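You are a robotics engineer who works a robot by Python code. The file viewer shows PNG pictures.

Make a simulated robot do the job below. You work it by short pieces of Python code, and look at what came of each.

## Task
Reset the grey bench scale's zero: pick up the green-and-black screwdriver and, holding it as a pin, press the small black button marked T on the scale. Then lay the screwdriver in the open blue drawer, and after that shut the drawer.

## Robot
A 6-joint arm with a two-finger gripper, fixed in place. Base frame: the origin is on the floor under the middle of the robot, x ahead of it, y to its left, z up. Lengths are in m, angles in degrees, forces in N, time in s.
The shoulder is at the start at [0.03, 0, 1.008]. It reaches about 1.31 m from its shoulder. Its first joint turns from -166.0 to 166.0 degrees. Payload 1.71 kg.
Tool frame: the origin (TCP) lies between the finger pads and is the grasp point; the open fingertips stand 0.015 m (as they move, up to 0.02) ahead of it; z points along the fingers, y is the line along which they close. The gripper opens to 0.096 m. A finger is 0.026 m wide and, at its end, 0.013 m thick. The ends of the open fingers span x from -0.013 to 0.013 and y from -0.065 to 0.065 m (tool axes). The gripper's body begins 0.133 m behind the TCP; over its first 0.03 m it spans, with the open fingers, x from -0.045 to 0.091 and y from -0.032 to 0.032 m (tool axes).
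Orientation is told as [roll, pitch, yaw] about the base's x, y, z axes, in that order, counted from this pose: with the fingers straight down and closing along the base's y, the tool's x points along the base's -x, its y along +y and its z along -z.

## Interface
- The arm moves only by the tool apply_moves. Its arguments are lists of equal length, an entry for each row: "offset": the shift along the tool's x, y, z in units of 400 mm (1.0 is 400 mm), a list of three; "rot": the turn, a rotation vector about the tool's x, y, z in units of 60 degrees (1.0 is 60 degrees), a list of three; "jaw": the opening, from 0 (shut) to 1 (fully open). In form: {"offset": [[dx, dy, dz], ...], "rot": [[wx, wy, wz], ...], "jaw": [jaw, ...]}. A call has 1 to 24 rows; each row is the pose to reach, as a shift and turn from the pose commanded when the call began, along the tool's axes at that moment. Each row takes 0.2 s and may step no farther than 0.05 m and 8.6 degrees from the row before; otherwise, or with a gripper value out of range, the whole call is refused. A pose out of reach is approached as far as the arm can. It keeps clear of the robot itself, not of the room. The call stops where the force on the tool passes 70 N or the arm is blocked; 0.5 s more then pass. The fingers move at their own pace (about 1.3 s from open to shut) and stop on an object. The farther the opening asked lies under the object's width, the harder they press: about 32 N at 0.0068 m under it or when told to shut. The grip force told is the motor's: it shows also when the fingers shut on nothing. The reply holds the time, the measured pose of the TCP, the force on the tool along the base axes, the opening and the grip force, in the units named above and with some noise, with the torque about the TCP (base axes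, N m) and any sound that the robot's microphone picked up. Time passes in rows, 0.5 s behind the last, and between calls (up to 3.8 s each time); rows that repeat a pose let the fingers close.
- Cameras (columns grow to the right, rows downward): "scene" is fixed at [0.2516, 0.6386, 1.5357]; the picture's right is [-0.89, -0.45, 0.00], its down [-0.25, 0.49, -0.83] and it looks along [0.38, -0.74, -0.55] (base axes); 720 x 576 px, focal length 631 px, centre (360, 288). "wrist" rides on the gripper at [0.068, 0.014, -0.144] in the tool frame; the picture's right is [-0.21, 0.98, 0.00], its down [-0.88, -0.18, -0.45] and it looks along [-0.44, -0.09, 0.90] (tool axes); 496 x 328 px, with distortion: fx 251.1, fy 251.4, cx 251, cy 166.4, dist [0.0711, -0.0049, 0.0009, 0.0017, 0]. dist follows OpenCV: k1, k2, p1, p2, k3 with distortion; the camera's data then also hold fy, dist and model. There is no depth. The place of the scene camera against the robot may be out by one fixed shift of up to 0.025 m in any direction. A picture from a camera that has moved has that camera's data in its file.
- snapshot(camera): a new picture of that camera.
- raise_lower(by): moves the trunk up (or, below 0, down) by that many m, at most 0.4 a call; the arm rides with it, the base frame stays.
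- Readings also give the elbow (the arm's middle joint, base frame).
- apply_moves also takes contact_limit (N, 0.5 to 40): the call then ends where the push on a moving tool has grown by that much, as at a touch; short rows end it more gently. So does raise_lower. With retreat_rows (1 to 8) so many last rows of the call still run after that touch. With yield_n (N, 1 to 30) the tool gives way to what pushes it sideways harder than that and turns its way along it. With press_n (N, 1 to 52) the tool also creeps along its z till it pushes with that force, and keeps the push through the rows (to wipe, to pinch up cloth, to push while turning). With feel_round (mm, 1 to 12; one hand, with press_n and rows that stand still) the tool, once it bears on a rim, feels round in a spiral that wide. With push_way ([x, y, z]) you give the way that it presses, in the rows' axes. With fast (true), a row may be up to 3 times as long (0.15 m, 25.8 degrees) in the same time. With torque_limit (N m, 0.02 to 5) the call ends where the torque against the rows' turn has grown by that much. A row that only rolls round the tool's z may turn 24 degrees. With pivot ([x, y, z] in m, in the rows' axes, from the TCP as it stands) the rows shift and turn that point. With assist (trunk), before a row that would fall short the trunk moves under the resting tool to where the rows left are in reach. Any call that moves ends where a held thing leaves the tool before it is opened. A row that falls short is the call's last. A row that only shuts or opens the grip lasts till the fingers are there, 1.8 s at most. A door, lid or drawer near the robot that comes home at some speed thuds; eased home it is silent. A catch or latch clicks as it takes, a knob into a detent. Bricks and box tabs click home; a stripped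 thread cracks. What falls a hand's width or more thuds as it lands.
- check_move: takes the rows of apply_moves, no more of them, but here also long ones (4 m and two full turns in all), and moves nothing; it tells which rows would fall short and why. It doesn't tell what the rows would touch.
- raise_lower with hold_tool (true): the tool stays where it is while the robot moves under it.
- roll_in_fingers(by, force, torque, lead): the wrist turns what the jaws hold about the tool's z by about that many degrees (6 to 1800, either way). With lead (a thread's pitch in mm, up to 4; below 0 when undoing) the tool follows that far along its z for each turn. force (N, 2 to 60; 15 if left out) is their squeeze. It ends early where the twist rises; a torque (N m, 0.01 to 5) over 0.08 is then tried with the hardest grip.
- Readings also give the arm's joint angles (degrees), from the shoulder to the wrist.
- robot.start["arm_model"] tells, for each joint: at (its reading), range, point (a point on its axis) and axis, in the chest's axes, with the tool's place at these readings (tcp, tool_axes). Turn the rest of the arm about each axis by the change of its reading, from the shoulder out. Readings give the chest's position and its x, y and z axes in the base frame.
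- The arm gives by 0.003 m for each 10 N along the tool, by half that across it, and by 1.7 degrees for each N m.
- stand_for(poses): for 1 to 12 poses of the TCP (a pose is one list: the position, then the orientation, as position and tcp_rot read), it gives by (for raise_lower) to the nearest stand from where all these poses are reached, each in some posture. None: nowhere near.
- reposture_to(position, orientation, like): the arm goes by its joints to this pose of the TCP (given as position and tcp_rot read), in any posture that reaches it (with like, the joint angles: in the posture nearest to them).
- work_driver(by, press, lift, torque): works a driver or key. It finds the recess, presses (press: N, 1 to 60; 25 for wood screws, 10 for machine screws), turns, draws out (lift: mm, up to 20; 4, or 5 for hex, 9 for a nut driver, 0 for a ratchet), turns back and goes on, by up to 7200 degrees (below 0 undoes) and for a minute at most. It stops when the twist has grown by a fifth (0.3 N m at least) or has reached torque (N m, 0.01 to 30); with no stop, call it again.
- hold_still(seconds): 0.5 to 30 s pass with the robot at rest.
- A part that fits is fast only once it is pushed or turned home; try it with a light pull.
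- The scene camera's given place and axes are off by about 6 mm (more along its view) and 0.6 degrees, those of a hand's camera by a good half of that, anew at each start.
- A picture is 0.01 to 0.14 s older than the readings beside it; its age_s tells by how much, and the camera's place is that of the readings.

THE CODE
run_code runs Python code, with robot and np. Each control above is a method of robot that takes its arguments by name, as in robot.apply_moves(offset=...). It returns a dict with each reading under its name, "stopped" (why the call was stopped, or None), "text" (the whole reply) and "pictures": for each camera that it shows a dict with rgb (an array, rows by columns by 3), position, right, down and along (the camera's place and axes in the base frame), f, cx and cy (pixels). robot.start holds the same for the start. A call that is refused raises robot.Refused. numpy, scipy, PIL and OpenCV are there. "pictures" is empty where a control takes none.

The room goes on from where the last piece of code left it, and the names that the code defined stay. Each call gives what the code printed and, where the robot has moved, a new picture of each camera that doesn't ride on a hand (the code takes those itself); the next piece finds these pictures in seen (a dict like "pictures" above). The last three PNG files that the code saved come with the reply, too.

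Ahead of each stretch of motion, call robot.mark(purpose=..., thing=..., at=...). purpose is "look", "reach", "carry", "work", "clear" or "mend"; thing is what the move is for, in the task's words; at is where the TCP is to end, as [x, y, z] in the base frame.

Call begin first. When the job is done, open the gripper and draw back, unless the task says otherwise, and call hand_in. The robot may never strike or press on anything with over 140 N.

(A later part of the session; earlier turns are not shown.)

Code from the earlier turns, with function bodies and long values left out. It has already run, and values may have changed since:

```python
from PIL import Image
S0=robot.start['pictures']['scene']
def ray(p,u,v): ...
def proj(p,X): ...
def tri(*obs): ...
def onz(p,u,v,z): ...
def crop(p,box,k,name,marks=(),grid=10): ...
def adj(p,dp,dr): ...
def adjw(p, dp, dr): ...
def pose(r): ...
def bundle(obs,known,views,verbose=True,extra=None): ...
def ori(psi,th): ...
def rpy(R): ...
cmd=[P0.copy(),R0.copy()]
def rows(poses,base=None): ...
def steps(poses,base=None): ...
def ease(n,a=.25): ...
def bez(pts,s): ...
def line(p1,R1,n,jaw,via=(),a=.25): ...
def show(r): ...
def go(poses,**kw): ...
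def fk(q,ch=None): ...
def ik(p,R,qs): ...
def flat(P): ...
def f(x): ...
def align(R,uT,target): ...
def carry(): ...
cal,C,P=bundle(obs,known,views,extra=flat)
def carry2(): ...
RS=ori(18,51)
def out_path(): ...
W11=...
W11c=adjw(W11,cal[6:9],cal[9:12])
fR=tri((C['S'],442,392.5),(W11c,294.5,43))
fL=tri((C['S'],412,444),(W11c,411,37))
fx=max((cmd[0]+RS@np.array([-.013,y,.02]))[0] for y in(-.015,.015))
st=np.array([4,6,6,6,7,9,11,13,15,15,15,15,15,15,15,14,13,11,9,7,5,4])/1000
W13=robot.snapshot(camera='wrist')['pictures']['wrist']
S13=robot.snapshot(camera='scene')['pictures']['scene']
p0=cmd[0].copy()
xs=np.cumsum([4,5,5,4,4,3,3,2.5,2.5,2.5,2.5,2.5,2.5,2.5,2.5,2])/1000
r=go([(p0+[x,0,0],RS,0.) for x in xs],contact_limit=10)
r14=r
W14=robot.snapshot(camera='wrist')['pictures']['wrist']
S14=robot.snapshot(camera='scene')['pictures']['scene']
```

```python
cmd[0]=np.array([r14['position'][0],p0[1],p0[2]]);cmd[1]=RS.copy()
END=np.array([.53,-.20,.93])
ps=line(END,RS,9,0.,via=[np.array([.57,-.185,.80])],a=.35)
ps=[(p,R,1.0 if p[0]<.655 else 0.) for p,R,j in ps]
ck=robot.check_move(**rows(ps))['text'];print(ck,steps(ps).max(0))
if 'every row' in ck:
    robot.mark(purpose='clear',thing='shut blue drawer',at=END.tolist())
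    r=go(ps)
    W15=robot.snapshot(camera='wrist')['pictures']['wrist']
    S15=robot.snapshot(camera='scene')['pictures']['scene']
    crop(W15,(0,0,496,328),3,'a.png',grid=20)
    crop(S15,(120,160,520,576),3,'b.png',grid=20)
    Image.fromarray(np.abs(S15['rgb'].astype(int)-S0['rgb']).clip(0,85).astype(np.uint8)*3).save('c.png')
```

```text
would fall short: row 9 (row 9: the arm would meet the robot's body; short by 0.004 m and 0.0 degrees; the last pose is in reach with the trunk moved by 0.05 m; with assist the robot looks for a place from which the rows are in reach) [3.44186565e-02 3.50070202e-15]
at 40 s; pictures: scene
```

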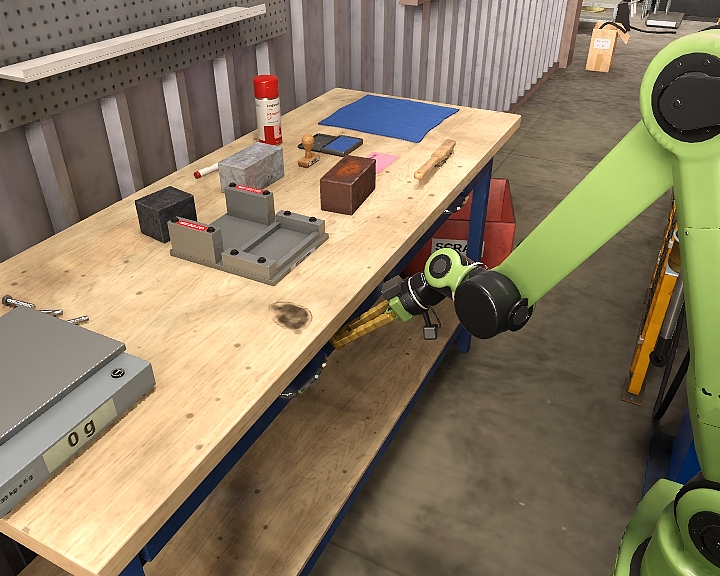

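```python
END=np.array([.54,-.19,.83])
ps=line(END,RS,8,0.,via=[np.array([.60,-.178,.795])],a=.35)
ps=[(p,R,1.0 if p[0]<.655 else 0.) for p,R,j in ps]
ck=robot.check_move(**rows(ps))['text'];print(ck,steps(ps).max(0))
if 'every row' in ck:
    robot.mark(purpose='clear',thing='shut blue drawer',at=END.tolist())
    r=go(ps)
    W15=robot.snapshot(camera='wrist')['pictures']['wrist']
    S15=robot.snapshot(camera='scene')['pictures']['scene']
    crop(W15,(0,0,496,328),3,'a.png',grid=20)
    crop(S15,(120,160,520,576),3,'b.png',grid=20)
    Image.fromarray(np.abs(S15['rgb'].astype(int)-S0['rgb']).clip(0,85).astype(np.uint8)*3).save('c.png')
```

```text
every row is in reach [3.07219212e-02 3.50070202e-15]
err mm [ 1.1  0.  -1.1] deg [-0.18  0.15 -0.26]
t: 41.7
position: [0.5411, -0.19, 0.8289]
tcp_rot: [-0.2, -50.8, 17.9]
wrist_force: [-0.1, 0.1, -0.8]
moment: [0.01, -0.04, -0.01]
gripper_width: 0.0959
grip_force: 0.0
joint angles: [38.9, 4.4, 0.0, 145.8, 46.5, 64.3, -68.1]
elbow: [0.0617, -0.0229, 1.3763]
joints allow a turn about the tool's z of: [240.0, -100.0]
trunk travel left (down, up): [-0.044, 0.346]
chest position: [0.0144, -0.0009, 0.8761]
chest axes: [[0.9999, 0.0, -0.0155], [0.0, 1.0, 0.0], [0.0155, 0.0, 0.9999]]
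at 42 s; pictures: scene, a.png, b.png, c.png
```

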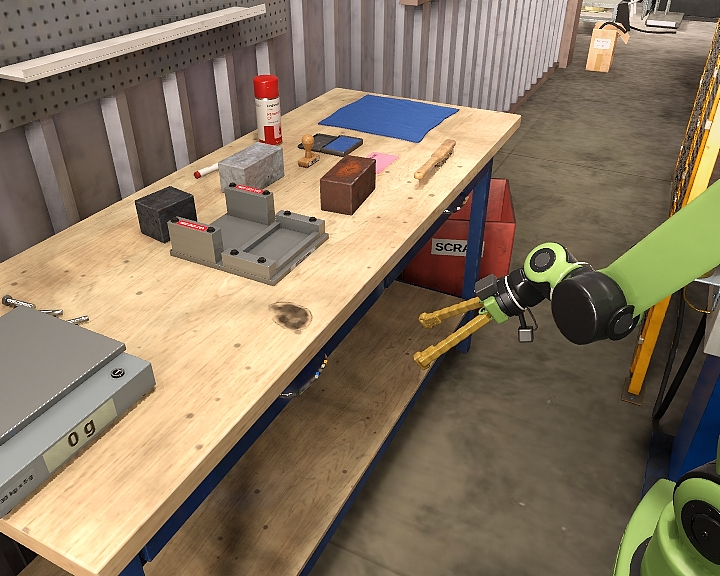

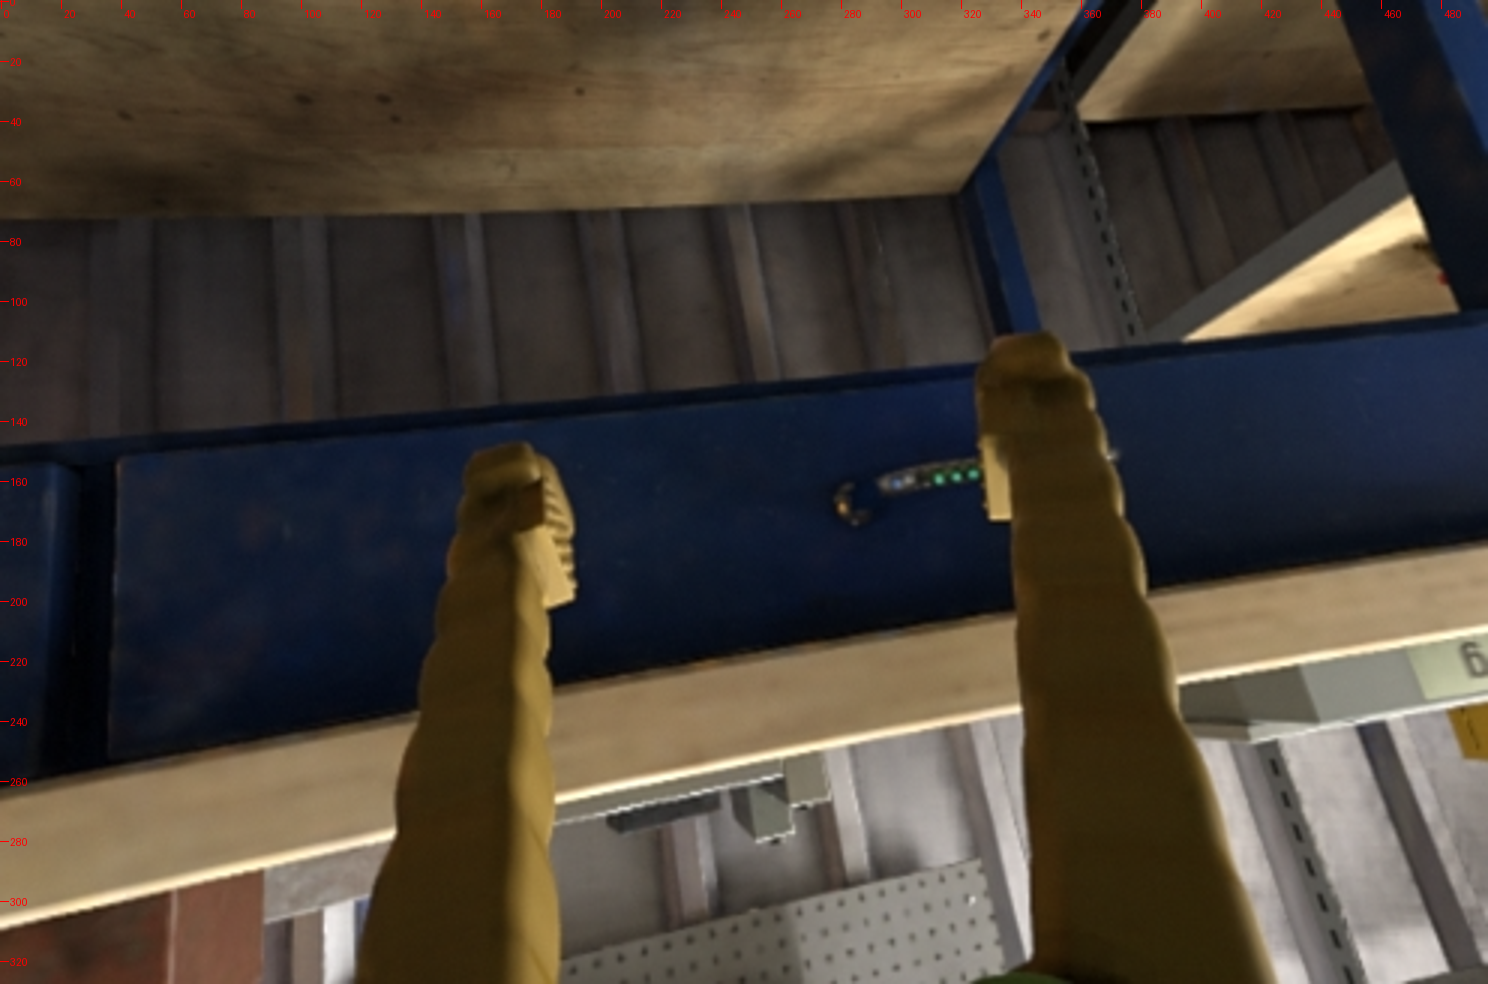

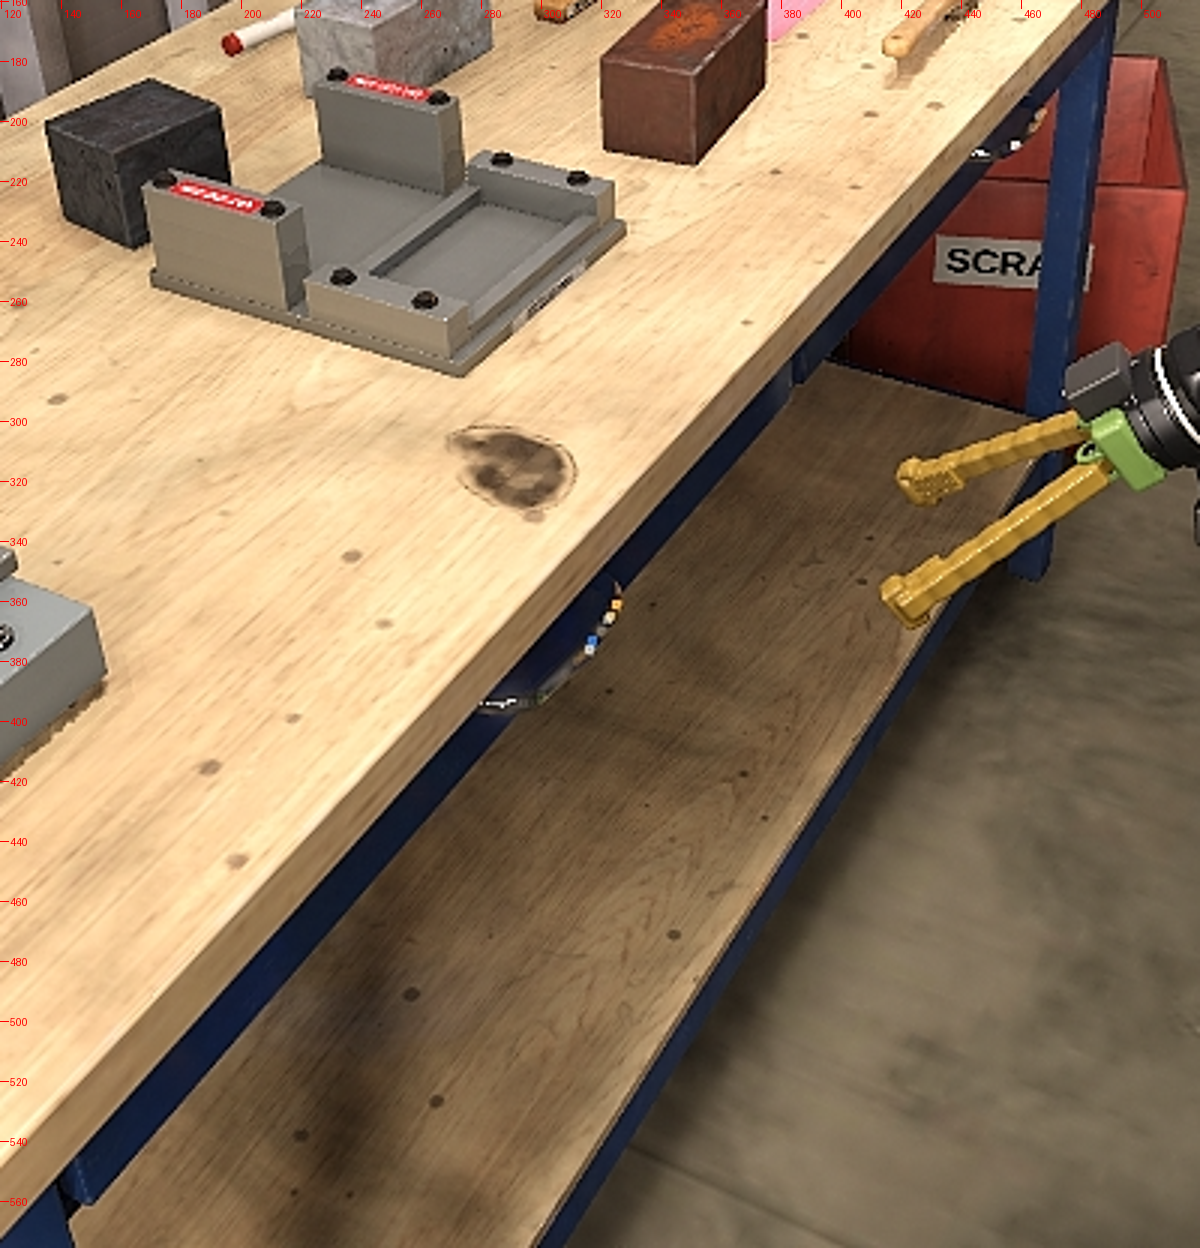

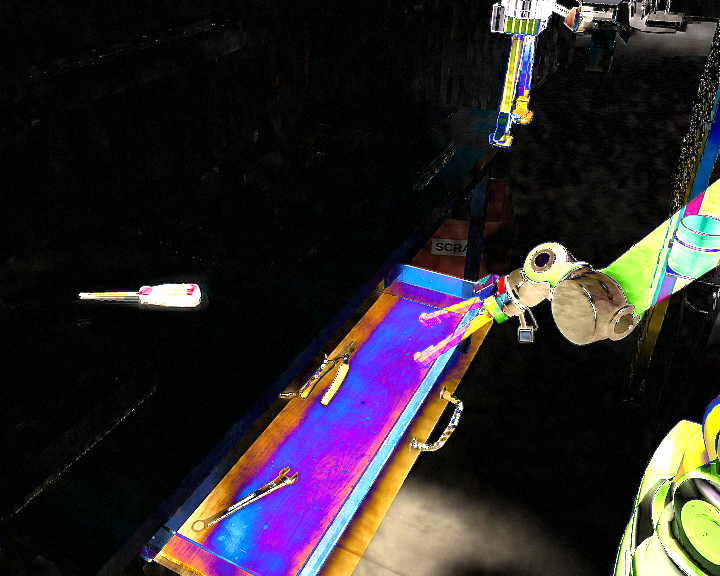

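Request:
hand_in()

```text
Handed in.
```

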